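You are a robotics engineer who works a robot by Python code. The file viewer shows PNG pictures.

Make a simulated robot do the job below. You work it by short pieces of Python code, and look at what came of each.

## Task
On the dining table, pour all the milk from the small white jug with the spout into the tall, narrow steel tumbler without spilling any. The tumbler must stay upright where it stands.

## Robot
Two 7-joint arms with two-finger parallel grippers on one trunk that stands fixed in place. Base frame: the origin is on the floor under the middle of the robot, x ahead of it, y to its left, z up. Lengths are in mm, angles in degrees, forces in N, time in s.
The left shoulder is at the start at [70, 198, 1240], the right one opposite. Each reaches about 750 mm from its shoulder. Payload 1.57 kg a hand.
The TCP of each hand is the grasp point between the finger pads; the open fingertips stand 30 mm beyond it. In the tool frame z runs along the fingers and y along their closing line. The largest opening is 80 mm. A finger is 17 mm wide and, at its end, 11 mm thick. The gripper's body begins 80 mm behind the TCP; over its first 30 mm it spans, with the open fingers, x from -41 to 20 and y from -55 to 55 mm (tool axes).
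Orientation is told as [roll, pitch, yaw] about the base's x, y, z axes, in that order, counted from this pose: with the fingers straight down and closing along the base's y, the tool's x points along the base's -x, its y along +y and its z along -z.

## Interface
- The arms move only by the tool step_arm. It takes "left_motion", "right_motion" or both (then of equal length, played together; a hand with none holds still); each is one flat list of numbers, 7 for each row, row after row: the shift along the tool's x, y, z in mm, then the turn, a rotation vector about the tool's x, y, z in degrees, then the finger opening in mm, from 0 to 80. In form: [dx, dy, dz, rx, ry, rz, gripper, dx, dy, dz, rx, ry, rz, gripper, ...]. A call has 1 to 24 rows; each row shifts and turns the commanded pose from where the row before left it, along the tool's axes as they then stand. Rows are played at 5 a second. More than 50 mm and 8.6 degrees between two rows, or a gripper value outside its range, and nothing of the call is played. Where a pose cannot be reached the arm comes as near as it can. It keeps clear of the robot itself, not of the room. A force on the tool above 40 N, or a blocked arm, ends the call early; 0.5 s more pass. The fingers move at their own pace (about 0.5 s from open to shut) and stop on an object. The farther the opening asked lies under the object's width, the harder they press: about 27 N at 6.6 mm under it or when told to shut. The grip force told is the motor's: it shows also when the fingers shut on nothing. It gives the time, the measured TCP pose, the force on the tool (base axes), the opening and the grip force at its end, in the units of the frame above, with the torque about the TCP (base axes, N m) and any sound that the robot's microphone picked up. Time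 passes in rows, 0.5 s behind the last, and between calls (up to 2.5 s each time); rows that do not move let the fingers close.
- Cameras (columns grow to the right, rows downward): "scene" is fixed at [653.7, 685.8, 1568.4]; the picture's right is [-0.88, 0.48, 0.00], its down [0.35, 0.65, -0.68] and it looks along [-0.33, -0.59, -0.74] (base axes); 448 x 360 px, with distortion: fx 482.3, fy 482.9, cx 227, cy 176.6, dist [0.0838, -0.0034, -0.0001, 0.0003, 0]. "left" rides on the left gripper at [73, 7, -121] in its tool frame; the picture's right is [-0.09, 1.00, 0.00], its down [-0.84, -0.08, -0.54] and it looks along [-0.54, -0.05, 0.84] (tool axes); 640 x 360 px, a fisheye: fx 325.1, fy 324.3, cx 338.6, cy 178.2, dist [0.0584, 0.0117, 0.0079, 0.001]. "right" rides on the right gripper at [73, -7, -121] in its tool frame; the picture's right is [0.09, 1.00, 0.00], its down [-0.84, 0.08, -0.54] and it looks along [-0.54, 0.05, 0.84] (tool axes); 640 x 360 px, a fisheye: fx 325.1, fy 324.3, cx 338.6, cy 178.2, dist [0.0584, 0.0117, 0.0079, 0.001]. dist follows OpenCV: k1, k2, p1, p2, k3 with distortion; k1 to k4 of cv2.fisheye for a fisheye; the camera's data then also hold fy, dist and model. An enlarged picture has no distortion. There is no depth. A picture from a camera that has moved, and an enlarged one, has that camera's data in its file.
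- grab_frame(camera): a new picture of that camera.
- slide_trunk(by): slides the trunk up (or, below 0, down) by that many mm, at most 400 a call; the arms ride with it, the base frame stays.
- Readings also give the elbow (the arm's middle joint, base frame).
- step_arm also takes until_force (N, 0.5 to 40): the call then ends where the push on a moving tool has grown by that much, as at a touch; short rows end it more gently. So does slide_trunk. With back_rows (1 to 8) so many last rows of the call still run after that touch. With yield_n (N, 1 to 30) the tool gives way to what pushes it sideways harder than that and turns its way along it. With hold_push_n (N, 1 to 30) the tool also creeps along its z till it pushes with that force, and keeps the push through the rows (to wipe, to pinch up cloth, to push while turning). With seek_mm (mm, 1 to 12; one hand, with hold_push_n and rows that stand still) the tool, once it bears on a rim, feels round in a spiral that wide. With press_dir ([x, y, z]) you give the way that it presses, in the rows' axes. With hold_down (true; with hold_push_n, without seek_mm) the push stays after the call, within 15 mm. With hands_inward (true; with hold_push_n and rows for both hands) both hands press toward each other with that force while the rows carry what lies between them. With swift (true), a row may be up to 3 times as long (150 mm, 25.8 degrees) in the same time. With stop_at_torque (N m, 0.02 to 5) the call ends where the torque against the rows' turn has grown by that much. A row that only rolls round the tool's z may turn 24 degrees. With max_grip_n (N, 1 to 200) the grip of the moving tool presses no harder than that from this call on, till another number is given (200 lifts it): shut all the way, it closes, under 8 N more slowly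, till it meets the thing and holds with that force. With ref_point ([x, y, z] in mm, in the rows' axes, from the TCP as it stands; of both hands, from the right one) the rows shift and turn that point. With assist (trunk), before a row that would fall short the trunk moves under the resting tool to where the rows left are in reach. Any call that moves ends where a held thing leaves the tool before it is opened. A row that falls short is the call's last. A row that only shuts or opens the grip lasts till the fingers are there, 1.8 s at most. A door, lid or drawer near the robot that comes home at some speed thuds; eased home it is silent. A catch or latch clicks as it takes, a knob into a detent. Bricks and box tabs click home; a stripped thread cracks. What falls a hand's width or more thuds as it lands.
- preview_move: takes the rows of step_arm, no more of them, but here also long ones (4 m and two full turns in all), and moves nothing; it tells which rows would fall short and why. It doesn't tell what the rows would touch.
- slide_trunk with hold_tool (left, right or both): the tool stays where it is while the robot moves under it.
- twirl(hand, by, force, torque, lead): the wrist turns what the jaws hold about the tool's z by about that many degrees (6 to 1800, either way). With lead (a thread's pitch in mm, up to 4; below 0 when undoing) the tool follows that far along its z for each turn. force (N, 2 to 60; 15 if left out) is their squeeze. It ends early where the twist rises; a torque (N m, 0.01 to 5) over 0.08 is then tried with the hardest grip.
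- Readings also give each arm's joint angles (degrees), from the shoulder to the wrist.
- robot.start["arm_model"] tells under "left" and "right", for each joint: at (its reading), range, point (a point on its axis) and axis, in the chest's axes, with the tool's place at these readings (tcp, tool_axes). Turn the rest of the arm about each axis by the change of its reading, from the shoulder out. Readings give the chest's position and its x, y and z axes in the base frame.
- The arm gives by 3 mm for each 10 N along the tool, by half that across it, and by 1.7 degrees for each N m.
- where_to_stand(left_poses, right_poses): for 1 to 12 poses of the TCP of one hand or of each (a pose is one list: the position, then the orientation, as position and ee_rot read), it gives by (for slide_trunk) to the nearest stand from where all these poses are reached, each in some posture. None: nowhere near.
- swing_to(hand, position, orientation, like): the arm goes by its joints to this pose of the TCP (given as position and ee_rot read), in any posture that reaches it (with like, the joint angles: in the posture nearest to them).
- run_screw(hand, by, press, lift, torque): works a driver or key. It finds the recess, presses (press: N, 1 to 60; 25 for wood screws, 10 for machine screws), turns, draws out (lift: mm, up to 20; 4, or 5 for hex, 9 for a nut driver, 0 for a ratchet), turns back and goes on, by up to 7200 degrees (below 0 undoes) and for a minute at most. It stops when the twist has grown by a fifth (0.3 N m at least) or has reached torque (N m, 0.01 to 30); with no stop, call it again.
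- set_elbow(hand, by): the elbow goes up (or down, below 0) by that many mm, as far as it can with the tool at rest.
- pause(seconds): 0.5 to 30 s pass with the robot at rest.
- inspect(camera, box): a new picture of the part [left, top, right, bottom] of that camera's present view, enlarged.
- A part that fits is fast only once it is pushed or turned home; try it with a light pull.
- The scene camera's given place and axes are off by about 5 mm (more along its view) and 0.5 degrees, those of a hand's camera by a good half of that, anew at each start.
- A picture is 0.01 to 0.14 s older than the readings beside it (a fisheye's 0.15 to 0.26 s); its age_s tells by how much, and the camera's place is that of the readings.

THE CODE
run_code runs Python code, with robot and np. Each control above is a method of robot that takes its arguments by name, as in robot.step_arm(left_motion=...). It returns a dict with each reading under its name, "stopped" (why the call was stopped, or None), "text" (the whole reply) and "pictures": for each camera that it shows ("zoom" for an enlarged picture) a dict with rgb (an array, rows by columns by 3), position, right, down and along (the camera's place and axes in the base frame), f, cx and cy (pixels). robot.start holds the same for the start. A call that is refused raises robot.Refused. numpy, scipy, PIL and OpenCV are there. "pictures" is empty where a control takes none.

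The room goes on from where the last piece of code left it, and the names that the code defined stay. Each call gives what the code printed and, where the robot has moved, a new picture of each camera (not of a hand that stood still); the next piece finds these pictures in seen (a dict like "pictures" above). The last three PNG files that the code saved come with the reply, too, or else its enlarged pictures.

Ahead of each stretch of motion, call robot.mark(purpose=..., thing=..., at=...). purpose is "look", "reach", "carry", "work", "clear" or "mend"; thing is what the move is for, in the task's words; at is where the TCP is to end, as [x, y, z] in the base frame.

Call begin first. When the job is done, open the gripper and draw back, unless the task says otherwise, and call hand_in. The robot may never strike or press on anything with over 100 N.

Request:
begin()

```text
The code runs in /workdir/runs/start0.
time: 0.0
left_position: [357.3, 406.2, 1259.8]
left_ee_rot: [-0.1, 0.0, -0.1]
left_wrist_force: [0.8, -0.8, -0.5]
left_ft_torque: [0.05, 0.0, 0.01]
left_finger_gap: 80.1
left_gripper_force: 0.0
left_joint angles: [7.1, 114.4, 21.9, 101.5, 121.7, -111.1, 20.9]
left_elbow: [80.4, 421.1, 1353.9]
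right_position: [471.8, 7.4, 1156.8]
right_ee_rot: [0.0, 0.0, 0.1]
right_wrist_force: [-0.5, 0.2, -0.4]
right_ft_torque: [0.03, -0.03, -0.02]
right_finger_gap: 80.2
right_gripper_force: 0.0
right_joint angles: [88.9, 11.2, -64.4, 87.2, 87.4, -115.3, 75.1]
right_elbow: [322.2, -221.8, 1247.6]
trunk travel left (down, up): [-813.0, 127.0]
chest position: [3.7, 2.6, 1239.8]
chest axes: [[1.0, 0.0004, -0.0024], [-0.0004, 1.0, -0.0013], [0.0024, 0.0013, 1.0]]
at 0 s; pictures: scene, right, left
```

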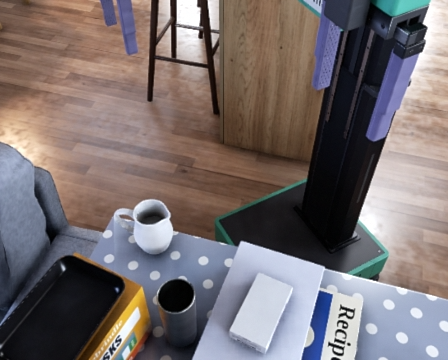

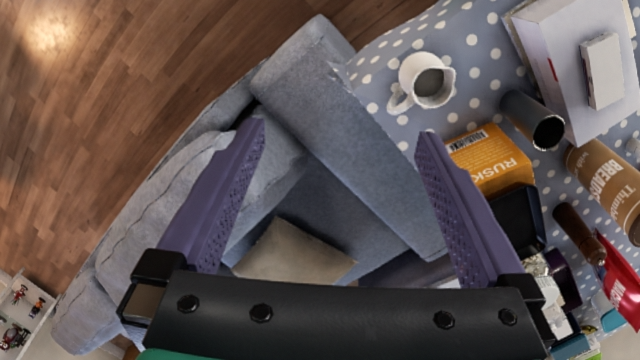

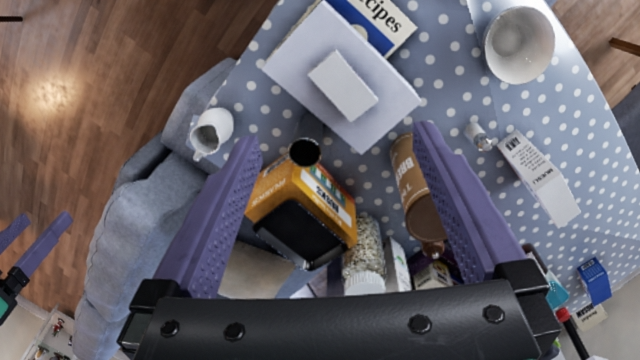

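```python
import numpy as np, json
from PIL import Image
s=robot.start
print(s.keys())
for k,v in s['pictures'].items():
    print(k,{a:(b if a!='rgb' else b.shape) for a,b in v.items()})
print(s['arm_model'])
r=robot.inspect(camera='scene',box=[90,180,230,360])
print(r['text']); z1=r['pictures']['zoom']; print({a:(b if a!='rgb' else b.shape) for a,b in z1.items()})
r=robot.inspect(camera='right',box=[370,30,480,130]); z2=r['pictures']['zoom']
r=robot.inspect(camera='left',box=[170,90,260,180]); z3=r['pictures']['zoom']
```

```text
dict_keys(['stopped', 'text', 'time', 'left_position', 'left_ee_rot', 'left_wrist_force', 'left_ft_torque', 'left_finger_gap', 'left_gripper_force', 'left_joint angles', 'left_elbow', 'right_position', 'right_ee_rot', 'right_wrist_force', 'right_ft_torque', 'right_finger_gap', 'right_gripper_force', 'right_joint angles', 'right_elbow', 'trunk travel left (down, up)', 'chest position', 'chest axes', 'pictures', 'arm_model'])
scene {'position': array([ 653.7,  685.8, 1568.4]), 'right': array([-0.8765,  0.4814,  0.    ]), 'down': array([ 0.3547,  0.6459, -0.6761]), 'along': array([-0.3254, -0.5926, -0.7369]), 'f': 482.3, 'cx': 227.0, 'cy': 176.6, 'fy': 482.9, 'dist': array([ 0.0838, -0.0034, -0.0001,  0.0003,  0.    ]), 'model': 'radial', 'age_s': 0.043, 'rgb': (360, 448, 3)}
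right {'position': array([ 398.1,    2. , 1277.3]), 'right': array([-0.0906,  0.9959, -0.0017]), 'down': array([0.8374, 0.0771, 0.541 ]), 'along': array([ 0.5389,  0.0475, -0.841 ]), 'f': 325.1, 'cx': 338.6, 'cy': 178.2, 'fy': 324.3, 'dist': array([0.0584, 0.0117, 0.0079, 0.001 ]), 'model': 'fisheye', 'age_s': 0.2, 'rgb': (360, 640, 3)}
left {'position': array([ 283.1,  412.3, 1380.9]), 'right': array([ 0.0919,  0.9957, -0.0024]), 'down': array([ 0.8375, -0.076 ,  0.5412]), 'along': array([ 0.5386, -0.0518, -0.8409]), 'f': 325.1, 'cx': 338.6, 'cy': 178.2, 'fy': 324.3, 'dist': array([0.0584, 0.0117, 0.0079, 0.001 ]), 'model': 'fisheye', 'age_s': 0.194, 'rgb': (360, 640, 3)}
{'left': {'at': [7.11, 114.36, 21.9, 101.51, 121.75, -111.11, 20.9], 'range': [[-66.0, 170.0], [-23.0, 147.0], [-147.0, 147.0], [2.0, 144.0], [-164.0, 164.0], [-115.0, 115.0], [-172.0, 172.0]], 'point': [[67.0, 131.9, 0.6], [67.0, 196.7, 0.7], [63.1, 264.9, 31.5], [78.4, 419.9, 115.9], [161.3, 413.4, 162.7], [350.5, 402.5, 233.2], [350.7, 402.6, 178.2]], 'axis': [[0.0, -1.0, -0.0013], [0.992, -0.0002, 0.1261], [0.052, -0.9104, -0.4104], [0.4766, 0.3838, -0.7909], [-0.8703, 0.333, -0.3629], [-0.3563, -0.9344, -0.0029], [-0.0037, -0.0016, 1.0]], 'slides': [False, False, False, False, False, False, False], 'tcp': [351.3, 402.9, 23.2], 'tool_axes': [[-1.0, -0.0005, -0.0037], [-0.0005, 1.0, 0.0016], [0.0037, 0.0016, -1.0]]}, 'right': {'at': [88.93, 11.21, -64.4, 87.21, 87.43, -115.27, 75.14], 'range': [[-66.0, 170.0], [-23.0, 147.0], [-147.0, 147.0], [2.0, 144.0], [-164.0, 164.0], [-115.0, 115.0], [-172.0, 172.0]], 'point': [[67.0, -135.2, 0.3], [67.0, -200.0, 0.2], [140.5, -214.6, -1.0], [317.1, -224.0, 8.1], [365.1, -150.9, 46.2], [465.2, 3.8, 129.6], [465.4, 3.9, 74.6]], 'axis': [[0.0, -1.0, -0.0013], [-0.0164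, 0.0013, -0.9999], [0.9808, -0.1944, -0.0163], [-0.0693, -0.4251, 0.9025], [0.2299, 0.8735, 0.4291], [0.9667, -0.256, 0.0032], [0.0037, 0.0015, -1.0]], 'slides': [False, False, False, False, False, False, False], 'tcp': [466.0, 4.1, -80.4], 'tool_axes': [[-1.0, -0.0005, -0.0037], [-0.0005, 1.0, 0.0015], [0.0037, 0.0015, -1.0]]}}
2.02 times; it has an f, cx and cy of its own
{'position': array([ 653.7,  685.8, 1568.4]), 'right': array([-0.8765,  0.4814,  0.    ]), 'down': array([ 0.3547,  0.6459, -0.6761]), 'along': array([-0.3254, -0.5926, -0.7369]), 'f': 972.8, 'cx': 358.1, 'cy': -6.8, 'age_s': 0.043, 'rgb': (358, 448, 3)}
at 0 s; pictures: 002_zoom.png, 003_zoom.png, 004_zoom.png
```

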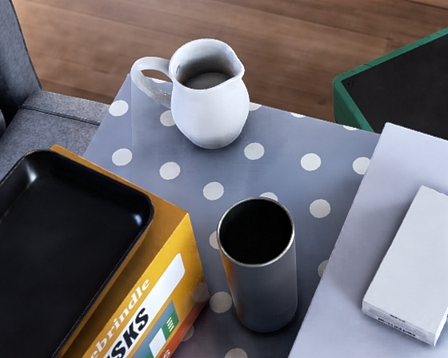

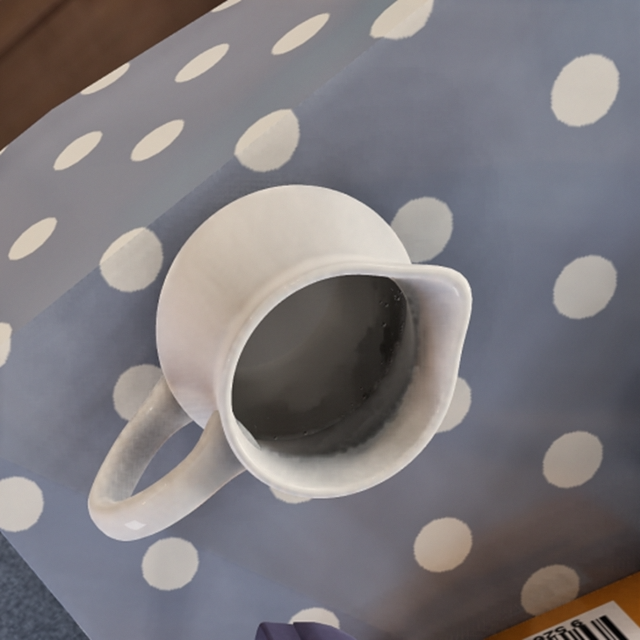

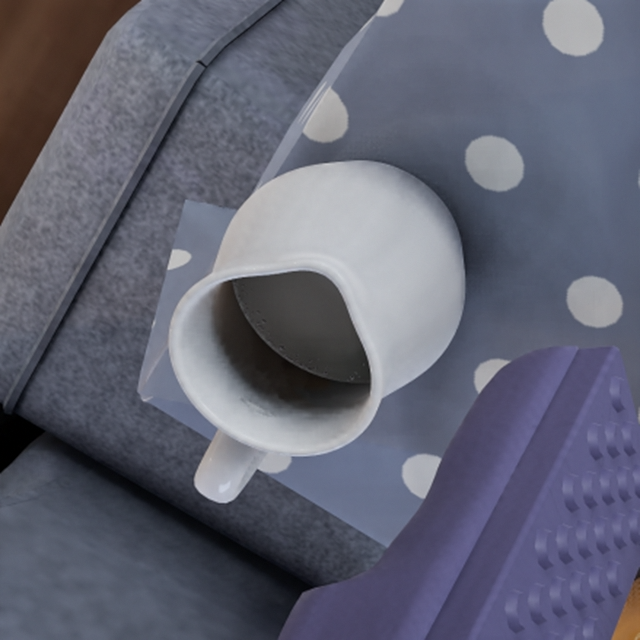

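```python
import cv2
def ray(p,u,v):
    if 'dist' in p and p.get('dist') is not None:
        K=np.array([[p['f'],0,p['cx']],[0,p.get('fy',p['f']),p['cy']],[0,0,1.]])
        pt=np.array([[[u,v]]],float)
        if p['model']=='fisheye': x,y=cv2.fisheye.undistortPoints(pt,K,np.array(p['dist'],float))[0,0]
        else: x,y=cv2.undistortPoints(pt,K,np.array(p['dist'],float))[0,0]
    else: x=(u-p['cx'])/p['f']; y=(v-p['cy'])/p['f']
    d=x*p['right']+y*p['down']+p['along']
    return np.array(p['position'],float),d/np.linalg.norm(d)
def proj(p,P):
    P=np.atleast_2d(np.array(P,float))-p['position']
    c=np.stack([P@p['right'],P@p['down'],P@p['along']],1)
    if 'dist' in p and p.get('dist') is not None:
        K=np.array([[p['f'],0,p['cx']],[0,p.get('fy',p['f']),p['cy']],[0,0,1.]])
        if p['model']=='fisheye':
            rr=np.hypot(c[:,0],c[:,1])+1e-12; th=np.arctan2(rr,c[:,2]); k=p['dist']
            td=th*(1+k[0]*th**2+k[1]*th**4+k[2]*th**6+k[3]*th**8)
            return np.stack([K[0,0]*td*c[:,0]/rr+K[0,2],K[1,1]*td*c[:,1]/rr+K[1,2]],1)
        return cv2.projectPoints(c.reshape(-1,1,3),np.zeros(3),np.zeros(3),K,np.array(p['dist'],float))[0][:,0]
    return np.stack([p['f']*c[:,0]/c[:,2]+p['cx'],p['f']*c[:,1]/c[:,2]+p['cy']],1)
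def tri(obs):
    A=np.zeros((3,3));b=np.zeros(3);rs=[]
    for p,u,v in obs:
        o,d=ray(p,u,v);M=np.eye(3)-np.outer(d,d);A+=M;b+=M@o;rs.append((o,M))
    X=np.linalg.solve(A,b)
    return X.round(1),[round(float(np.linalg.norm(M@(X-o))),1) for o,M in rs]
def onz(p,u,v,z):
    o,d=ray(p,u,v);return o+d*(z-o[2])/d[2]
def info(p): print({a:(b if a!='rgb' else b.shape) for a,b in p.items()})
zjr,zjl=z2,z3
info(zjr);info(zjl)
zjs=robot.inspect(camera='scene',box=[105,190,185,262])['pictures']['zoom']
ztr=robot.inspect(camera='right',box=[485,75,585,165])['pictures']['zoom']
ztl=robot.inspect(camera='left',box=[270,100,345,175])['pictures']['zoom']
```

```text
{'position': array([ 398.1,    2. , 1277.3]), 'right': array([-0.0906,  0.9959, -0.0017]), 'down': array([0.8374, 0.0771, 0.541 ]), 'along': array([ 0.5389,  0.0475, -0.841 ]), 'f': 1639.0, 'cx': -159.8, 'cy': 862.8, 'age_s': 0.2, 'rgb': (640, 640, 3)}
{'position': array([ 283.1,  412.3, 1380.9]), 'right': array([ 0.0919,  0.9957, -0.0024]), 'down': array([ 0.8375, -0.076 ,  0.5412]), 'along': array([ 0.5386, -0.0518, -0.8409]), 'f': 1959.7, 'cx': 1121.4, 'cy': 608.3, 'age_s': 0.194, 'rgb': (640, 640, 3)}
at 0 s; pictures: 005_zoom.png, 006_zoom.png, 007_zoom.png
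```

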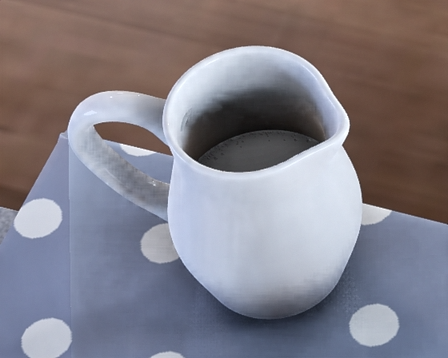

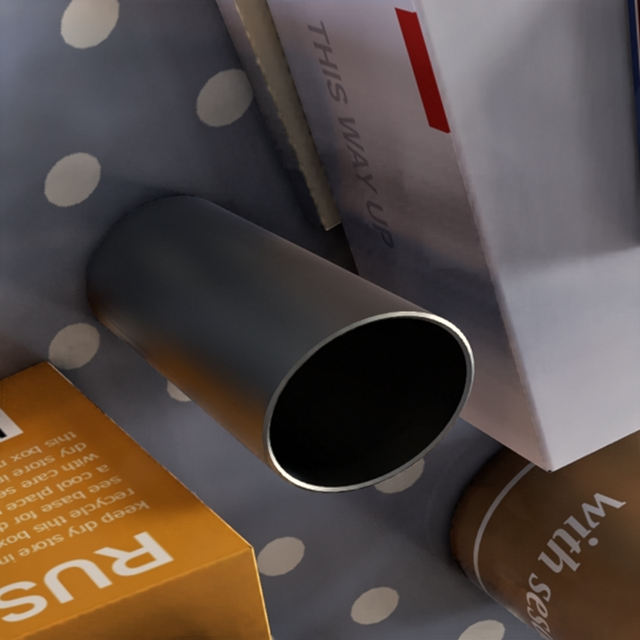

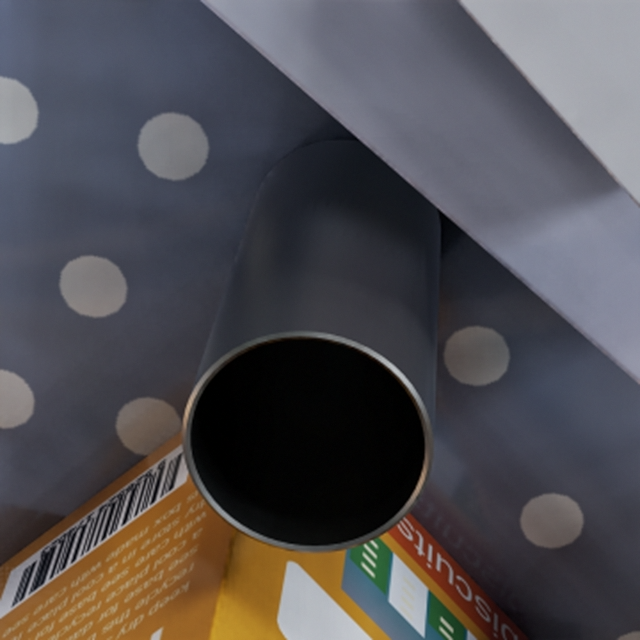

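```python
zts=robot.inspect(camera='scene',box=[135,270,225,355])['pictures']['zoom']
zwr=robot.inspect(camera='right',box=[330,0,640,300])['pictures']['zoom']
zwl=robot.inspect(camera='left',box=[170,0,460,290])['pictures']['zoom']
info(zwr);info(zwl)
```

```text
{'position': array([ 398.1,    2. , 1277.3]), 'right': array([-0.0906,  0.9959, -0.0017]), 'down': array([0.8374, 0.0771, 0.541 ]), 'along': array([ 0.5389,  0.0475, -0.841 ]), 'f': 468.6, 'cx': 13.4, 'cy': 385.4, 'age_s': 0.2, 'rgb': (640, 640, 3)}
{'position': array([ 283.1,  412.3, 1380.9]), 'right': array([ 0.0919,  0.9957, -0.0024]), 'down': array([ 0.8375, -0.076 ,  0.5412]), 'along': array([ 0.5386, -0.0518, -0.8409]), 'f': 616.7, 'cx': 378.1, 'cy': 401.4, 'age_s': 0.194, 'rgb': (640, 640, 3)}
at 0 s; pictures: 008_zoom.png, 009_zoom.png, 010_zoom.png
```

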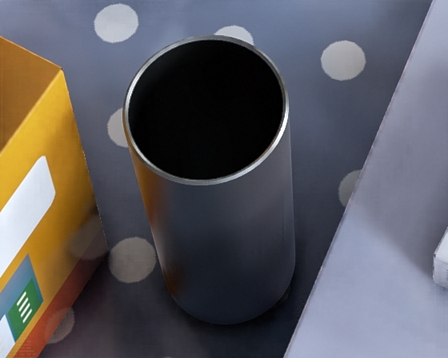

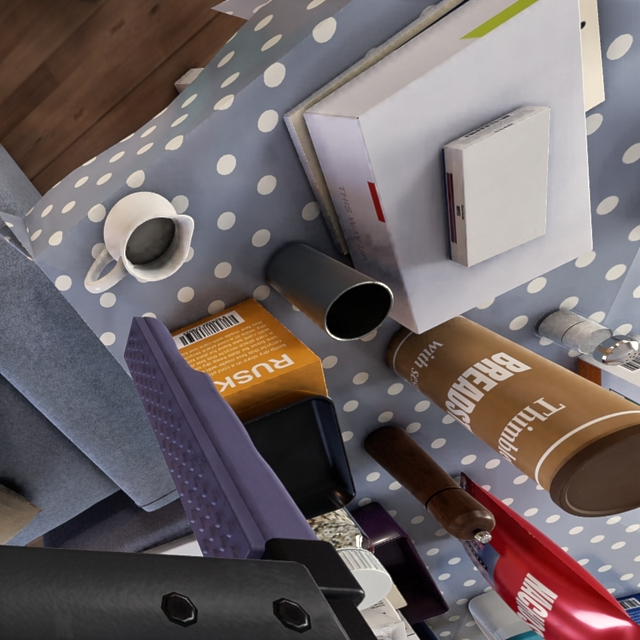

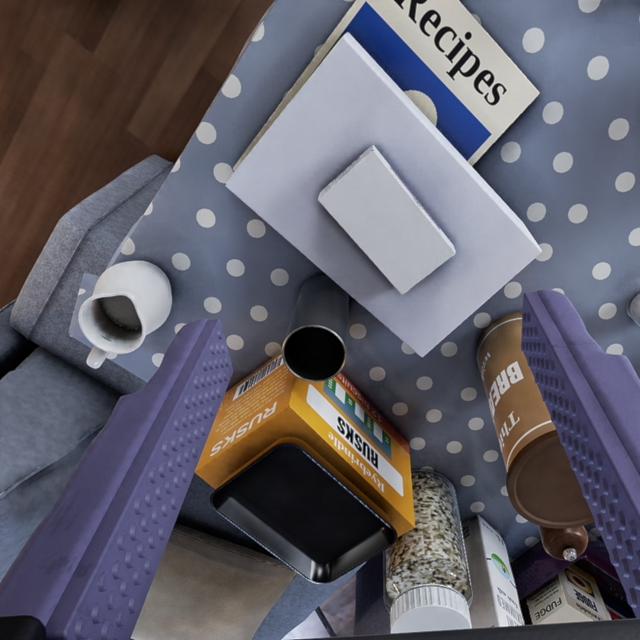

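```python
from scipy.optimize import least_squares
print('tumbler rim',tri([(ztr,369,402),(ztl,308,441),(zts,206,110)]), tri([(ztr,369,402),(ztl,308,441)]))
print('spout',tri([(zjr,466,278),(zjl,331,263),(zjs,347,135)]),tri([(zjr,466,278),(zjl,331,263)]))
print('rusk top corner',tri([(ztr,252,547),(ztl,233,530),(zts,62,68)]))
print('rusk bottom corner',tri([(ztr,48,362),(zts,108,252)]))
print('rusk top far corner',tri([(zwl,195,473),(z1,54,145)]))
print('box corner a',tri([(zwr,358,116),(zwl,226,184),(z1,387,123)]))
print('box corner b',tri([(zwr,418,334),(zwl,422,357)]))
print('box corner c',tri([(zwr,592,250),(zwl,541,251)]))
print('small box',tri([(zwr,462,149),(zwl,318,199),(z1,422,186)]), tri([(zwr,468,266),(zwl,404,295),(z1,363,302)]),tri([(zwr,546,235),(zwl,455,254)]))
def fitcircle(obs,x0):
    def res(x):
        out=[]
        for p,pts in obs:
            for u,v in pts:
                P=onz(p,u,v,x[2]); out.append(np.hypot(P[0]-x[0],P[1]-x[1])-x[3])
        return out
    r=least_squares(res,x0); return r.x.round(1),np.abs(r.fun).max().round(1)
tr=[(265,440),(280,379),(330,333),(400,312),(450,323),(475,368),(455,425),(400,472),(325,492),(282,478)]
tl=[(183,435),(205,376),(250,342),(305,331),(370,349),(415,391),(434,447),(410,513),(360,544),(315,551),(250,537),(200,491)]
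ts=[(123,110),(140,68),(175,43),(215,36),(260,52),(285,85),(289,112),(268,158),(230,180),(195,184),(155,170),(130,140)]
print(fitcircle([(ztr,tr),(ztl,tl),(zts,ts)],[560,300,900,30]))
print(fitcircle([(ztr,tr),(ztl,tl)],[560,300,900,30]))
jr=[(217,395),(228,340),(265,291),(320,261),(232,450),(270,487),(320,499),(380,483),(430,443)]
jl=[(169,340),(180,298),(215,270),(180,390),(215,430),(265,453),(310,457),(355,440),(380,400)]
js=[(163,120),(175,85),(205,58),(250,45),(295,54),(175,153),(205,172),(240,177)]
print(fitcircle([(zjr,jr),(zjl,jl),(zjs,js)],[500,150,850,30]))
print(fitcircle([(zjr,jr),(zjl,jl)],[500,150,850,30]))
```

```text
tumbler rim (array([542.3, 325.2, 888.5]), [1.9, 4.0, 4.4]) (array([543. , 328.4, 883.9]), [0.9, 0.9])
spout (array([481.4, 162.7, 862.6]), [0.9, 5.4, 5.6]) (array([481.9, 165.2, 855.6]), [0.0, 0.0])
rusk top corner (array([577.5, 299. , 898.3]), [7.7, 19.0, 13.8])
rusk bottom corner (array([583.4, 295.2, 765.7]), [2.9, 2.9])
rusk top far corner (array([655.1, 191.3, 911. ]), [5.6, 5.6])
box corner a (array([394.6, 270. , 860.6]), [1.9, 5.6, 4.6])
box corner b (array([573.4, 426.9, 851.7]), [1.1, 1.1])
box corner c (array([477.5, 537.1, 851.4]), [0.6, 0.6])
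small box (array([408.1, 347.1, 880.1]), [2.0, 4.2, 3.3]) (array([496.3, 409.7, 878. ]), [2.3, 4.4, 3.2]) (array([464.9, 459.4, 874.9]), [0.6, 0.6])
(array([542.4, 324.4, 889.2,  29.5]), np.float64(5.1))
(array([544.3, 328.3, 883.6,  29.4]), np.float64(1.5))
(array([508.3, 137.1, 866.7,  30.9]), np.float64(7.6))
(array([510.3, 139.5, 857.2,  31.1]), np.float64(1.1))
at 0 s; pictures: none, as the robot has not moved
```

```python
def ortho(p,z,x0=300,x1=750,y0=0,y1=600,sc=1.5):
    xs=np.arange(x0,x1,1/sc); ys=np.arange(y0,y1,1/sc)
    X,Y=np.meshgrid(xs,ys,indexing='ij')
    P=np.stack([X.ravel(),Y.ravel(),np.full(X.size,z)],1)
    uv=proj(p,P).astype(np.float32)
    return cv2.remap(np.ascontiguousarray(p['rgb']),uv[:,0].reshape(X.shape),uv[:,1].reshape(X.shape),cv2.INTER_LINEAR)
dr=[(226,164),(266,185),(226,221),(261,238),(223,270),(186,294),(262,293),(268,121),(311,211)]
dl=[(181,261),(235,267),(206,218),(257,228),(280,277),(212,305),(259,313),(235,342),(223,172),(207,132)]
for z in (750,):
    A=np.array([onz(zwr,*q,z) for q in dr]);B=np.array([onz(zwl,*q,z) for q in dl])
    for i,a in enumerate(A):
        j=np.linalg.norm(B-a,axis=1).argmin()
        print(a.round(),B[j].round(),tri([(zwr,*dr[i]),(zwl,*dl[j])]))
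a=ortho(zwr,750);b=ortho(zwl,750);c=ortho(s['pictures']['scene'],750)
Image.fromarray(((a.astype(int)+b)//2).astype(np.uint8)).save('o1.png')
Image.fromarray(((c.astype(int)+b)//2).astype(np.uint8)).save('o2.png')
```

```text
[447. 224. 750.] [449. 219. 750.] (array([446.9, 221.2, 758. ]), [0.4, 0.4])
[463. 273. 750.] [464. 269. 750.] (array([462.4, 270. , 755.8]), [0.2, 0.2])
[502. 243. 750.] [503. 237. 750.] (array([500.6, 239.4, 758.7]), [0.1, 0.1])
[517. 288. 750.] [519. 283. 750.] (array([515.5, 284.3, 757.6]), [0.6, 0.6])
[556. 258. 750.] [559. 252. 750.] (array([554.1, 254.2, 758.8]), [0.6, 0.6])
[589. 224. 750.] [592. 218. 750.] (array([586. , 220.5, 759.7]), [0.9, 0.9])
[579. 314. 750.] [559. 252. 750.] (array([542.6, 269.4, 818. ]), [12.6, 12.6])
[406. 253. 750.] [407. 246. 750.] (array([405.5, 248.6, 758.1]), [0.4, 0.4])
[484. 331. 750.] [519. 283. 750.] (array([483.4, 294.5, 815.8]), [10.6, 10.6])
at 0 s; pictures: o1.png, o2.png
```

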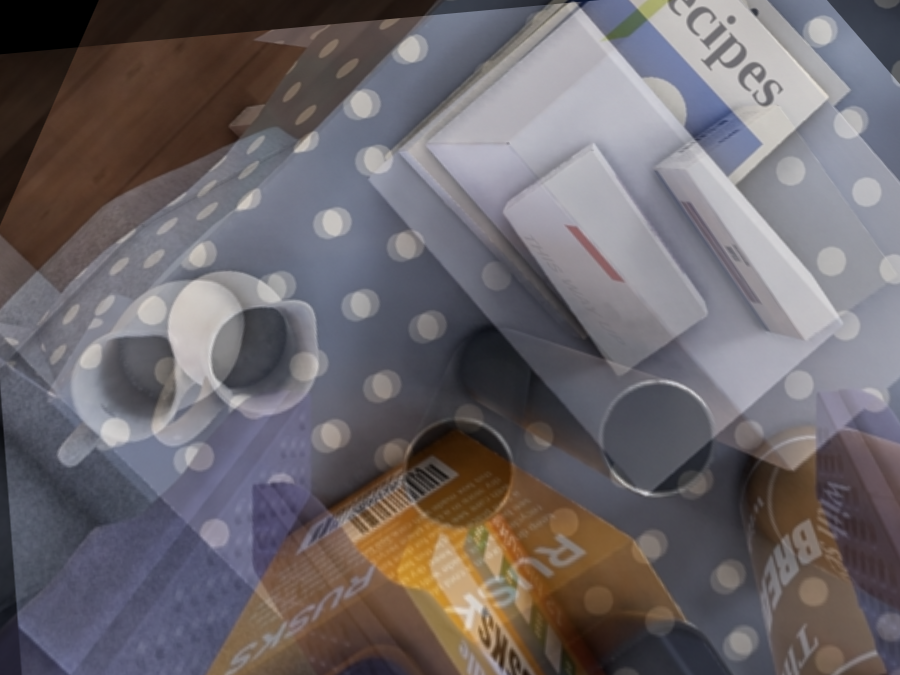

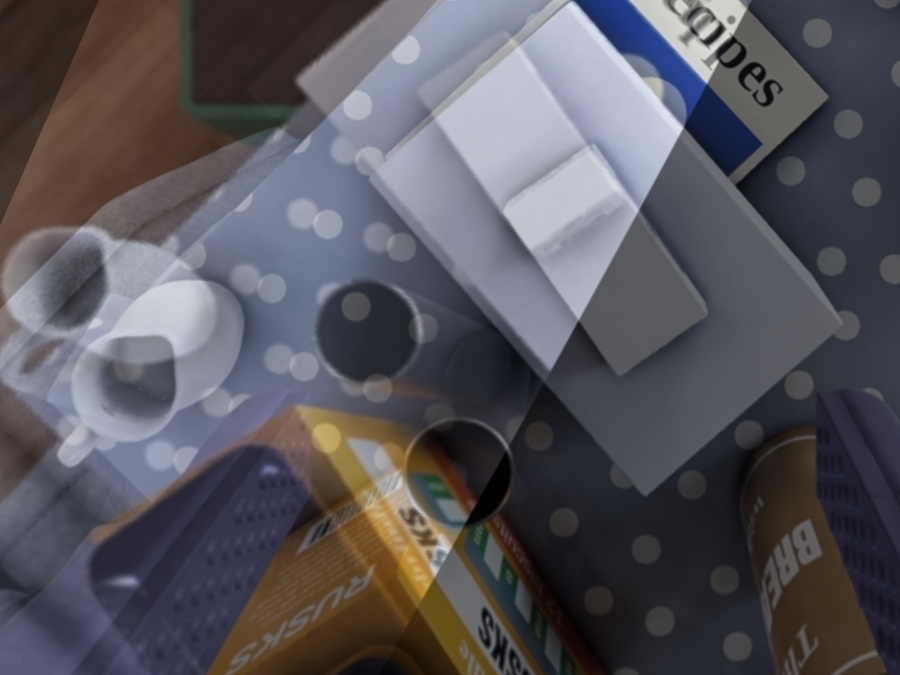

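```python
from PIL import ImageDraw
J=np.array([510.3,139.5]);T0=758.
# silhouette rays: r(z) upper bound
silr=[(205,428),(187,412),(168,385),(158,350),(156,320),(162,285),(178,252),(203,220),(232,199),(265,187),(300,184),(335,190),(365,204),(392,229),(408,255)]
sill=[(213,268),(221,238),(238,208),(262,186),(290,170),(325,162),(360,160),(395,167),(425,185),(448,212),(461,245),(466,285),(461,320),(445,350),(420,375),(390,393)]
zs=np.arange(758,860,4.)
for z in zs:
    print(z, round(min(np.linalg.norm(onz(zjr,*q,z)[:2]-J) for q in silr),1), round(min(np.linalg.norm(onz(zjl,*q,z)[:2]-J) for q in sill[:7]),1), round(min(np.linalg.norm(onz(zjl,*q,z)[:2]-J) for q in sill[7:]),1))
print(tri([(zjr,112,520),(zjl,215,490)]))
```

```text
758.0 27.3 26.0 24.9
762.0 28.4 27.4 27.0
766.0 29.5 28.9 28.9
770.0 30.6 30.4 30.4
774.0 31.7 31.8 31.9
778.0 32.8 32.9 33.5
782.0 33.9 34.1 34.7
786.0 35.0 35.4 35.8
790.0 35.5 36.1 36.9
794.0 36.0 36.3 37.4
798.0 36.0 36.7 37.2
802.0 35.5 36.5 37.0
806.0 35.0 35.9 36.3
810.0 34.5 35.1 35.7
814.0 34.2 34.0 34.5
818.0 33.8 32.8 33.5
822.0 33.6 31.7 32.6
826.0 33.4 30.9 31.9
830.0 33.3 30.2 31.4
834.0 33.3 29.7 31.1
838.0 33.2 29.5 31.1
842.0 33.3 29.5 31.2
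846.0 33.4 29.7 31.6
850.0 33.5 30.2 32.2
854.0 33.8 30.9 32.9
858.0 34.1 31.7 33.9
(array([561.5,  93.7, 833.3]), [1.1, 1.1])
at 0 s; pictures: none, as the robot has not moved
```

```python
from scipy.spatial.transform import Rotation as Rot
# scene correspondences in z1
cor=[([446.9,221.2,758],(310,162)),([462.4,270,758],(319,208)),([500.6,239.4,758],None),([554.1,254.2,758],None)]
cand=[(310,162),(319,208),(254,151),(213,191),(169,170),(122,157),(118,108),(221,302)]
for q in cand: print(q,onz(z1,*q,758).round())
print([onz(zwl,*q,758).round() for q in dl])
print([onz(zwr,*q,758).round() for q in dr+[(108,299),(63,282),(108,338),(180,203)]])
# obstacles
print('rusk top corner',tri([(ztr,252,547),(ztl,233,530)]),tri([(zwr,321,359),(zwl,290,402)]))
print('tray',tri([(zwr,322,397),(zwl,289,442)]),tri([(zwr,354,497),(zwl,398,535)]))
print('bread top',tri([(zwr,612,465),(zwl,556,477)]))
zrl=robot.inspect(camera='left',box=[235,140,375,280])['pictures']['zoom']
zrr=robot.inspect(camera='right',box=[430,110,570,250])['pictures']['zoom']
zrs=robot.inspect(camera='scene',box=[0,230,170,360])['pictures']['zoom']
```

```text
(310, 162) [444. 207. 758.]
(319, 208) [460. 257. 758.]
(254, 151) [487. 170. 758.]
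(213, 191) [540. 192. 758.]
(169, 170) [568. 150. 758.]
(122, 157) [603. 114. 758.]
(118, 108) [587.  55. 758.]
(221, 302) [578. 298. 758.]
[array([489., 184., 758.]), array([501., 239., 758.]), array([447., 221., 758.]), array([462., 271., 758.]), array([516., 284., 758.]), array([541., 205., 758.]), array([555., 254., 758.]), array([588., 220., 758.]), array([405., 248., 758.]), array([368., 242., 758.])]
[array([446., 221., 758.]), array([462., 269., 758.]), array([501., 240., 758.]), array([515., 284., 758.]), array([554., 254., 758.]), array([586., 221., 758.]), array([576., 309., 758.]), array([406., 249., 758.]), array([483., 326., 758.]), array([600., 131., 758.]), array([584.,  75., 758.]), array([651., 142., 758.]), array([487., 185., 758.])]
rusk top corner (array([578.1, 307.2, 887.4]), [11.8, 11.8]) (array([583.6, 301.6, 901.9]), [0.4, 0.4])
tray (array([609.2, 299.4, 928. ]), [0.4, 0.4]) (array([730.3, 389.7, 929.2]), [2.9, 2.9])
bread top (array([623. , 527.9, 982.6]), [2.5, 2.5])
at 0 s; pictures: 011_zoom.png, 012_zoom.png, 013_zoom.png
```

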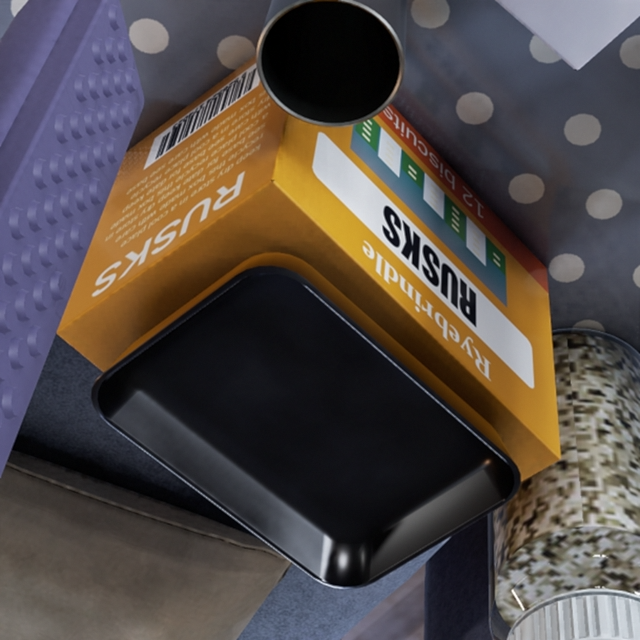

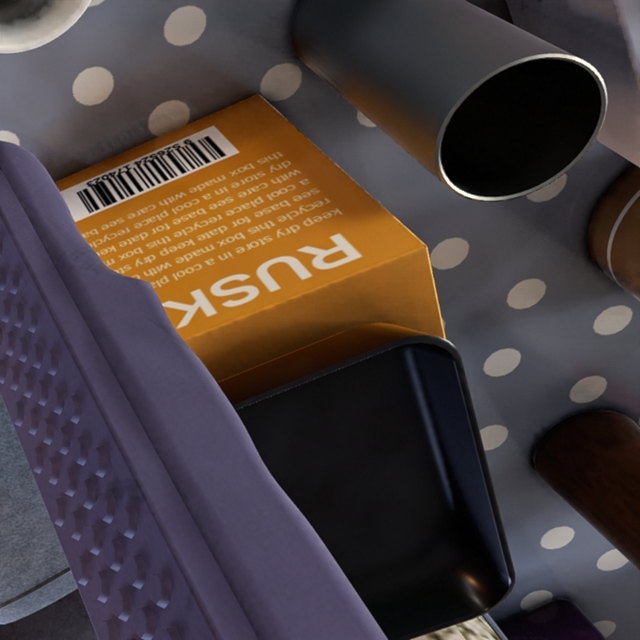

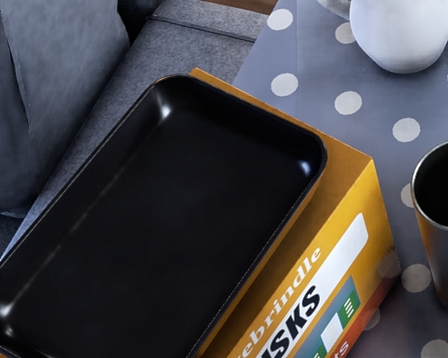

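```python
cor=[([446.5,221,758],z1,(310,162)),([462,270,758],z1,(319,208)),([488,184.5,758],z1,(254,151)),([541,205,758],z1,(213,191)),([600,131,758],z1,(122,157)),([584,75,758],z1,(118,108)),([576,309,758],z1,(221,302)),
([543,328.4,883.9],zts,(206,110)),([481.9,165.2,855.6],zjs,(347,135)),([583.6,301.6,901.9],zts,(62,68))]
def adj(p,x):
    q=dict(p);R=Rot.from_rotvec(np.radians(x[3:])).as_matrix()
    q['position']=p['position']+x[:3]
    for k in('right','down','along'):q[k]=R@p[k]
    return q
def res(x):
    o=[]
    for P,p,uv in cor:
        o+=list((proj(adj(p,x),P)[0]-uv)/p['f']*900)
    return o+list(x[:3]/6)+list(x[3:]/.5)
r=least_squares(res,np.zeros(6));SC=r.x;print(SC.round(2),np.round(r.fun,1))
zjs2=adj(zjs,SC)
print(fitcircle([(zjr,jr),(zjl,jl),(zjs2,js)],[500,150,850,30]),fitcircle([(ztr,tr),(ztl,tl),(adj(zts,SC),ts)],[560,300,900,30]))
az=np.radians(138);sv=np.array([np.cos(az),np.sin(az),0]);nv=np.array([-sv[1],sv[0],0])
def onjug(p,u,v):
    o,d=ray(p,u,v);C=np.array([*J,T0]);t=(C-o)@nv/(d@nv);P=o+t*d-C;return round(P@sv,1),round(P[2],1)
print('handle centre',[onjug(zjs2,*q) for q in [(160,115),(135,105),(105,105),(85,120),(83,142),(105,168),(135,187),(165,203)]])
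print('rusks',tri([(zrl,272,180),(zrr,427,246)]),onz(zrl,56,331,902).round(),onz(zrl,561,458,902).round())
print('tray',[onz(zrl,*q,928).round() for q in [(268,266),(93,393),(521,480),(345,588)]])
print('small box',[onz(zwl,*q,875).round() for q in [(318,199),(404,295),(455,254),(375,145)]])
print('white box',[onz(zwl,*q,851).round() for q in [(226,184),(422,357),(541,251),(348,32)]])
# milk level
ml=[(245,310),(262,340),(290,362),(325,378),(360,383)];ms=[(198,160),(220,141),(260,130),(295,133),(318,143)];mr=[(265,440),(310,432),(355,405),(385,360),(398,310)]
print('milk',fitcircle([(zjl,ml),(zjs2,ms),(zjr,mr)],[510,140,820,30]))
```

```text
[ -1.03  -3.62 -13.47   0.51   0.08  -0.11] [-0.7 -0.  -0.5  1.  -0.4  0.2 -1.8 -0.2  1.4  0.3  1.5  0.5  0.2 -0.6
 -0.5 -1.2 -0.4 -1.5  1.   1.7 -0.2 -0.6 -2.2  1.   0.2 -0.2]
(array([510.3, 139.7, 856.9,  30.9]), np.float64(1.5)) (array([543.6, 328.5, 884. ,  29.4]), np.float64(1.5))
handle centre [(np.float64(-35.3), np.float64(84.9)), (np.float64(-44.6), np.float64(88.2)), (np.float64(-57.1), np.float64(84.5)), (np.float64(-67.1), np.float64(72.4)), (np.float64(-70.5), np.float64(57.7)), (np.float64(-64.0), np.float64(43.1)), (np.float64(-53.1), np.float64(34.1)), (np.float64(-41.8), np.float64(27.1))]
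rusks (array([584.2, 300.3, 903.6]), [1.0, 1.0]) [656. 193. 902.] [751. 407. 902.]
tray [array([610., 297., 928.]), array([670., 212., 928.]), array([737., 389., 928.]), array([800., 301., 928.])]
small box [array([410., 351., 875.]), array([499., 414., 875.]), array([465., 459., 875.]), array([373., 400., 875.])]
white box [array([397., 273., 851.]), array([575., 427., 851.]), array([478., 537., 851.]), array([298., 387., 851.])]
milk (array([511.2, 138.7, 803.5,  31.4]), np.float64(1.3))
at 0 s; pictures: none, as the robot has not moved
```

```python
def RM(rot):
    return Rot.from_euler('xyz',rot,degrees=True).as_matrix()@np.diag([-1.,1,-1])
def EU(R):
    return Rot.from_matrix(R@np.diag([-1.,1,-1])).as_euler('xyz',degrees=True)
zg=adj(robot.inspect(camera='scene',box=[280,0,448,150])['pictures']['zoom'],SC)
im=Image.fromarray(zg['rgb']).resize((zg['rgb'].shape[1]*2,zg['rgb'].shape[0]*2),Image.LANCZOS);d=ImageDraw.Draw(im)
R0=RM(s['left_ee_rot']);P0=np.array(s['left_position'])
def boxedges(x,y,z):
    c=np.array([[a,b,e] for a in x for b in y for e in z],float)
    return [(c[i],c[j]) for i in range(8) for j in range(i) if (c[i]!=c[j]).sum()==1]
for bx in [((-8.5,8.5),(40,51),(-80,30)),((-8.5,8.5),(-51,-40),(-80,30)),((-41,20),(-55,55),(-110,-80))]:
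    for a,b in boxedges(*bx):
        uv=proj(zg,[P0+R0@a,P0+R0@b])*2;d.line([tuple(uv[0]),tuple(uv[1])],fill=(255,255,0))
im.save('g.png')
def planeview(p,C,sv,sc=6,s0=-90,s1=55,u0=-10,u1=115):
    S,U=np.meshgrid(np.arange(s0,s1,1/sc),np.arange(u1,u0,-1/sc))
    P=C+S.reshape(-1,1)*sv+U.reshape(-1,1)*np.array([0,0,1.])
    uv=proj(p,P).astype(np.float32)
    im=Image.fromarray(cv2.remap(np.ascontiguousarray(p['rgb']),uv[:,0].reshape(S.shape),uv[:,1].reshape(S.shape),cv2.INTER_CUBIC));d=ImageDraw.Draw(im,'RGBA')
    for a in range(s0,s1,10): d.line([((a-s0)*sc,0),((a-s0)*sc,im.size[1])],fill=(255,255,0,70));d.text(((a-s0)*sc+2,2),str(a))
    for a in range(0,u1,10): d.line([(0,(u1-a)*sc),(im.size[0],(u1-a)*sc)],fill=(255,255,0,70));d.text((2,(u1-a)*sc),str(a))
    return im
planeview(zjs2,np.array([*J,T0]),sv).save('h.png')
```

```text
at 0 s; pictures: g.png, h.png
```

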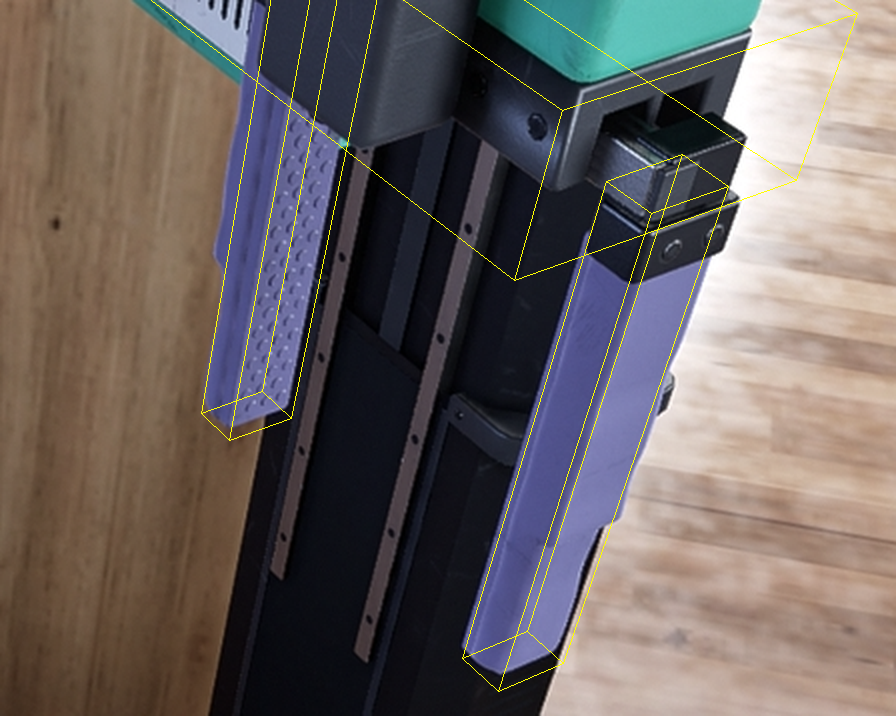

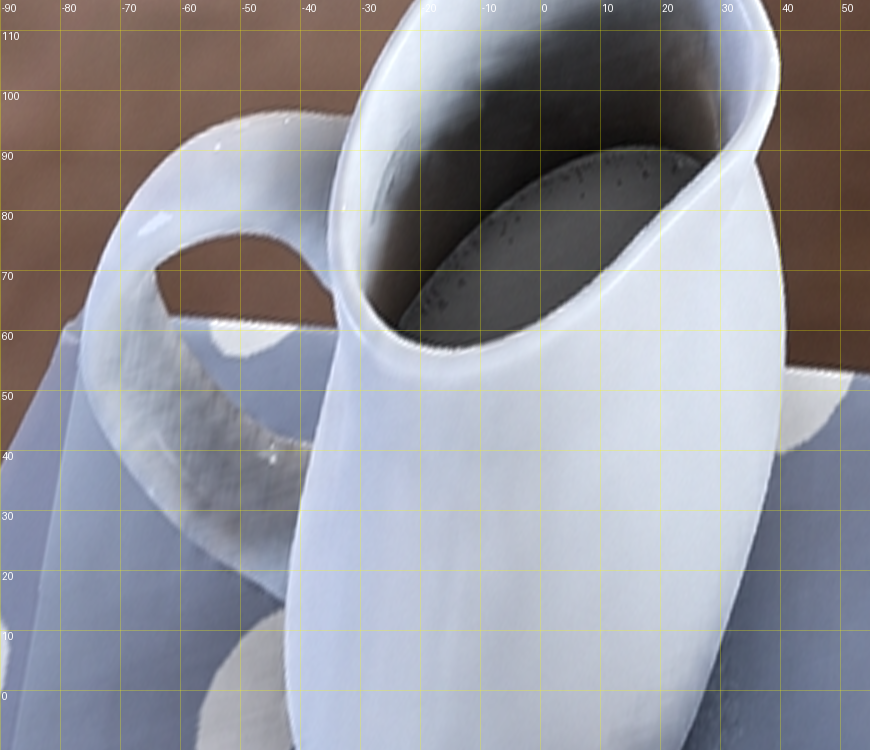

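```python
AM=s['arm_model'];CH=np.array(s['chest position']);CA=np.array(s['chest axes']).T
def fk(q,hand='left',dz=0):
    m=AM[hand];R=np.eye(3);t=np.zeros(3);pts=[]
    for i in range(7):
        p=np.array(m['point'][i]);a=np.array(m['axis'][i]);a=a/np.linalg.norm(a)
        pts.append(R@p+t)
        Ri=Rot.from_rotvec(a*np.radians(q[i]-m['at'][i])).as_matrix()
        t=R@(p-Ri@p)+t;R=R@Ri
    P=R@np.array(m['tcp'])+t;Rt=R@np.array(m['tool_axes']).T
    o=CH+[0,0,dz]
    return CA@P+o,CA@Rt,[CA@p+o for p in pts]
def ik(P,R,q0,hand='left',dz=0,w=0.02):
    rg=np.array(AM[hand]['range']);q0=np.clip(q0,rg[:,0]+.1,rg[:,1]-.1)
    def f(q):
        p,r,_=fk(q,hand,dz)
        return np.r_[p-P,Rot.from_matrix(r@R.T).as_rotvec()*200,w*(q-q0)]
    r=least_squares(f,q0,bounds=(rg[:,0],rg[:,1]),max_nfev=60)
    return r.x,np.linalg.norm(r.fun[:6])
print(fk(s['left_joint angles'])[0])
def Rz(a): return Rot.from_euler('z',a,degrees=True).as_matrix()
def Ry(a): return Rot.from_euler('y',a,degrees=True).as_matrix()
# jug frame: x spout, y left of the spout, z up; origin at base centre
def jugR(az,th): return Rz(az)@Ry(th)
def graspJ(skew,pitch,up=1,u=56,back=8):
    z=Rz(-90+skew)@np.array([np.cos(np.radians(pitch)),0,-np.sin(np.radians(pitch))])
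    y=np.cross(z,[0,0,up]);y/=np.linalg.norm(y);x=np.cross(y,z)
    return np.array([0,0,u])-back*z,np.stack([x,y,z],1)
TB=np.array([543.7,328.5,884.]);LIP=np.array([38,0,98.])
rng=np.random.default_rng(0);rg=np.array(AM['left']['range'])
for up in (1,-1):
    gp,gR=graspJ(12,10,up)
    Rj=jugR(138,0);P=np.array([*J,T0])+Rj@gp;R=Rj@gR
    print('up',up,P.round(),EU(R).round())
    for dz in (0,-150):
        for k in range(7):
            q,e=ik(P,R,rng.uniform(rg[:,0],rg[:,1]) if k else np.array(s['left_joint angles']),dz=dz,w=0.002)
            if e<1: print(dz,k,q.round(),fk(q,dz=dz)[2][3].round())
```

```text
[ 354.96718097  405.86337366 1261.79313288]
up 1 [506. 133. 815.] [   0.   80. -120.]
-150 1 [  22.  -10.  -44.   56.  -69. -100.  -78.] [182. 135. 874.]
-150 2 [  33.   -1.  -67.   60.  -42. -112.  -71.] [216. 171. 887.]
-150 3 [  30.   -3.  -61.   59.  -49. -109.  -73.] [207. 163. 882.]
-150 5 [  82.   -5. -123.   60. -142.  113.  131.] [ 313.  153. 1040.]
up -1 [506. 133. 815.] [ -0. -80.  60.]
-150 1 [  37.    2.  -75.   61.  -33. -115.  112.] [228. 180. 895.]
-150 2 [  17.  -12.  -33.   82.   98.   97. -103.] [165. 131. 867.]
-150 4 [ 20. -13. -38.  56. -75. -98. 102.] [175. 126. 873.]
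-150 5 [  11.  -23.  -23.   82.   85.   86. -103.] [140.  92. 874.]
at 0 s; pictures: none, as the robot has not moved
```

```python
def fam(P,R,dz,n=40,hand='left'):
    out=[]
    for k in range(n):
        q,e=ik(P,R,rng.uniform(rg[:,0],rg[:,1]),hand=hand,dz=dz,w=0.001)
        if e<1: out.append(q)
    out.sort(key=lambda q:(q[5]>0,q[4]))
    o2=[]
    for q in out:
        if not o2 or np.abs(q-o2[-1]).max()>15:o2.append(q)
    return o2
def pourpose(az,th,gp,gR,off=-9,h=14):
    Rj=jugR(az,th);L=TB+Rz(az)@[off,0,h]
    return L+Rj@(gp-LIP),Rj@gR
gp,gR=graspJ(10,8,1)
Rj=jugR(138,0);Pg=np.array([*J,T0])+Rj@gp;Rg=Rj@gR
for dz in (-130,-250):
  for name,(P,R) in [('grasp',(Pg,Rg)),('p55',pourpose(88,55,gp,gR)),('p120',pourpose(88,120,gp,gR))]:
    print(dz,name,P.round())
    for q in fam(P,R,dz,30): print('   ',q.round(),fk(q,dz=dz)[2][3].round(),'margin',np.minimum(q-rg[:,0],rg[:,1]-q).min().round())
```

```text
-130 grasp [506. 133. 815.]
    [  14.  -23.  -18.   52. -101.  -85.  -74.] [149.  94. 896.] margin 0.0
    [  37.    2.  -79.   58.  -32. -113.  -64.] [225. 180. 913.] margin 2.0
    [  77.   -3. -138.   75.   47. -115.  -26.] [ 308.  166. 1035.] margin 0.0
    [  74.   -3. -116.   59. -156.  115.  128.] [ 306.  160. 1030.] margin 0.0
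    [ 10. -23. -22.  79.  82.  83.  82.] [135.  92. 892.] margin 0.0
    [ 23.  -4. -44.  78. 110. 103.  84.] [187. 163. 890.] margin 12.0
    [ 33.   2. -57.  76. 126. 112.  89.] [220. 186. 908.] margin 3.0
-130 p55 [534. 264. 907.]
    [  83.   80. -124.  114.  -45.  -42.    7.] [ 135.  441. 1086.] margin 23.0
    [ 104.   76. -147.  114.  -45.  -44.   12.] [ 148.  439. 1105.] margin 0.0
    [  63.   81. -103.  114.  -45.  -40.    3.] [ 128.  442. 1074.] margin 30.0
    [ 36.  80. -75. 114. -44. -38.  -2.] [ 118.  441. 1058.] margin 30.0
    [ 20.  78. -57. 114. -44. -36.  -6.] [ 110.  439. 1044.] margin 30.0
    [  5.  73. -40. 114. -42. -34. -13.] [  99.  434. 1024.] margin 30.0
    [-52. 125.   0. 114. -41. -55.  33.] [ 201.  404. 1176.] margin 14.0
    [ -9.  60. -22. 115. -36. -30. -33.] [ 75. 410. 974.] margin 29.0
    [120. -15. 147. 120. -16. -78.  93.] [ 294.  151. 1214.] margin 0.0
    [  -4.  -13.   10.  126.   15.  -46. -150.] [ 80. 146. 865.] margin 10.0
    [ -11.   18.   17.  115. -140.   32.   37.] [ 52. 283. 874.] margin 24.0
    [  -2.  -16.   31.  114. -136.   47.   -1.] [ 87. 145. 865.] margin 7.0
    [ 121.   71. -146.  126.  164.   48.  171.] [ 164.  431. 1139.] margin 0.0
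-130 p120 [535. 304. 953.]
    [  97.   90. -124.  104.  -94.  -22.  119.] [  93.  449. 1097.] margin 23.0
    [  81.   90. -109.  104.  -94.  -22.  119.] [  94.  449. 1097.] margin 38.0
    [ 37.  90. -65. 104. -94. -22. 119.] [  94.  449. 1098.] margin 40.0
    [127.  12. 147. 108. -43. -83. 149.] [ 276.  267. 1238.] margin 0.0
    [116.  -8. 134. 111. -26. -94. 166.] [ 304.  185. 1203.] margin 6.0
    [-19.  51.   2. 111. -26.  -1.  15.] [ 45. 394. 953.] margin 33.0
    [112. -13. 129. 112. -21. -96. 172.] [ 308.  163. 1186.] margin 0.0
    [-19.  51.   2. 112. -20.  -2.   9.] [ 45. 394. 953.] margin 32.0
    [-17.  38.   8. 124.  36. -19. -55.] [ 41. 355. 915.] margin 20.0
    [   3.   -4.   26.  125.   48.  -57. -100.] [107. 195. 861.] margin 19.0
    [   8.   -8.   42.  105. -116.   61.   52.] [127. 182. 866.] margin 15.0
    [-19.  51.   3. 108. -41.   2.  31.] [ 46. 394. 953.] margin 36.0
    [  64.   92.  -85.  124.  139.   23. -115.] [  87.  450. 1105.] margin 20.0
    [  91.   93. -111.  124.  140.   22. -117.] [  85.  450. 1101.] margin 20.0
    [ 125.   95. -142.  124.  144.   19. -122.] [  79.  450. 1089.] margin 5.0
    [ -38.   80.   24.  122.  155.   14. -136.] [  71.  447. 1068.] margin 9.0
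-250 grasp [506. 133. 815.]
    [ 14. -23. -25.  74. -95. -88. -98.] [151.  91. 778.] margin 0.0
    [  22.  -12.  -39.   74.  -78. -100.  -97.] [180. 132. 774.] margin 11.0
    [  32.   -1.  -55.   76.  -58. -112.  -93.] [215. 172. 786.] margin 3.0
    [ 103.   -3. -127.   77. -127.  115.  131.] [ 316.  162. 1029.] margin 0.0
    [ 12. -22. -28. 100.  86.  88.  59.] [143.  95. 773.] margin 1.0
    [ 29.  -0. -45.  99. 110. 112.  62.] [208. 178. 781.] margin 3.0
-250 p55 [534. 264. 907.]
    [-18. 147. -19. 126. -35. -45.  50.] [ 159.  343. 1177.] margin 0.0
    [148. -18. 146. 126. -33. -63. 101.] [ 219.  137. 1183.] margin 1.0
    [-15. 131. -16. 127. -32. -41.  30.] [ 138.  394. 1134.] margin 16.0
    [-28.  91.   7. 130. -13. -39. -24.] [ 99. 449. 984.] margin 14.0
    [-55.  90.  34. 130. -13. -39. -25.] [ 98. 449. 981.] margin 11.0
    [ 110.   90. -131.  130.  -13.  -39.  -25.] [ 98. 449. 981.] margin 14.0
    [ 32.  89. -52. 131. -12. -39. -26.] [ 98. 449. 978.] margin 13.0
    [ 16.  89. -37. 131. -12. -39. -26.] [ 98. 449. 977.] margin 13.0
    [ -5.  68. -10. 133.  -2. -43. -56.] [ 90. 429. 889.] margin 11.0
    [ -28.   92.   31.  128. -154.   38.  127.] [102. 449. 998.] margin 10.0
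    [ 134.   89. -131.  128. -154.   38.  126.] [102. 449. 995.] margin 10.0
    [  -3.   71.   11.  126. -147.   42.  100.] [ 94. 437. 912.] margin 17.0
    [   3.   27.   20.  126. -144.   56.   54.] [108. 320. 773.] margin 18.0
    [  -1.   48.   16.  126. -143.   49.   75.] [ 96. 390. 828.] margin 18.0
-250 p120 [535. 304. 953.]
    [-13. 147. -27. 113. -69. -47. 145.] [ 140.  346. 1182.] margin 0.0
    [ 108.   99. -116.  113.  -64.   -2.   90.] [ 61. 450. 974.] margin 31.0
    [145.  -7. 135. 115. -47. -79. 170.] [ 232.  189. 1183.] margin 2.0
    [-60.  80.  50. 116. -43.  -5.  65.] [ 59. 449. 963.] margin 6.0
    [ 125.  101. -136.  118.  -34.   -6.   55.] [ 59. 448. 957.] margin 11.0
    [-52.  78.  41. 119. -29.  -7.  49.] [ 58. 448. 954.] margin 14.0
    [-33.  72.  24. 125.   4. -14.  10.] [ 56. 441. 922.] margin 19.0
    [ 20.  -0.  24. 132.  37. -75. -83.] [178. 209. 763.] margin 12.0
    [ -1.  36.  15. 133.  42. -46. -54.] [ 96. 351. 791.] margin 11.0
    [  43.  101.  -42.  118. -148.    7. -172.] [  64.  448. 1027.] margin 0.0
    [  -6.   50.   24.  112. -104.   33.  103.] [ 81. 398. 837.] margin 32.0
    [-27.  72.  32. 112. -95.  14. 112.] [ 63. 441. 923.] margin 32.0
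    [  4. 124. -15. 131. 147.  28. -89.] [  88.  410. 1126.] margin 13.0
    [131. -23. 142. 129. 157.  91. -15.] [ 263.  118. 1130.] margin 0.0
at 0 s; pictures: none, as the robot has not moved
```

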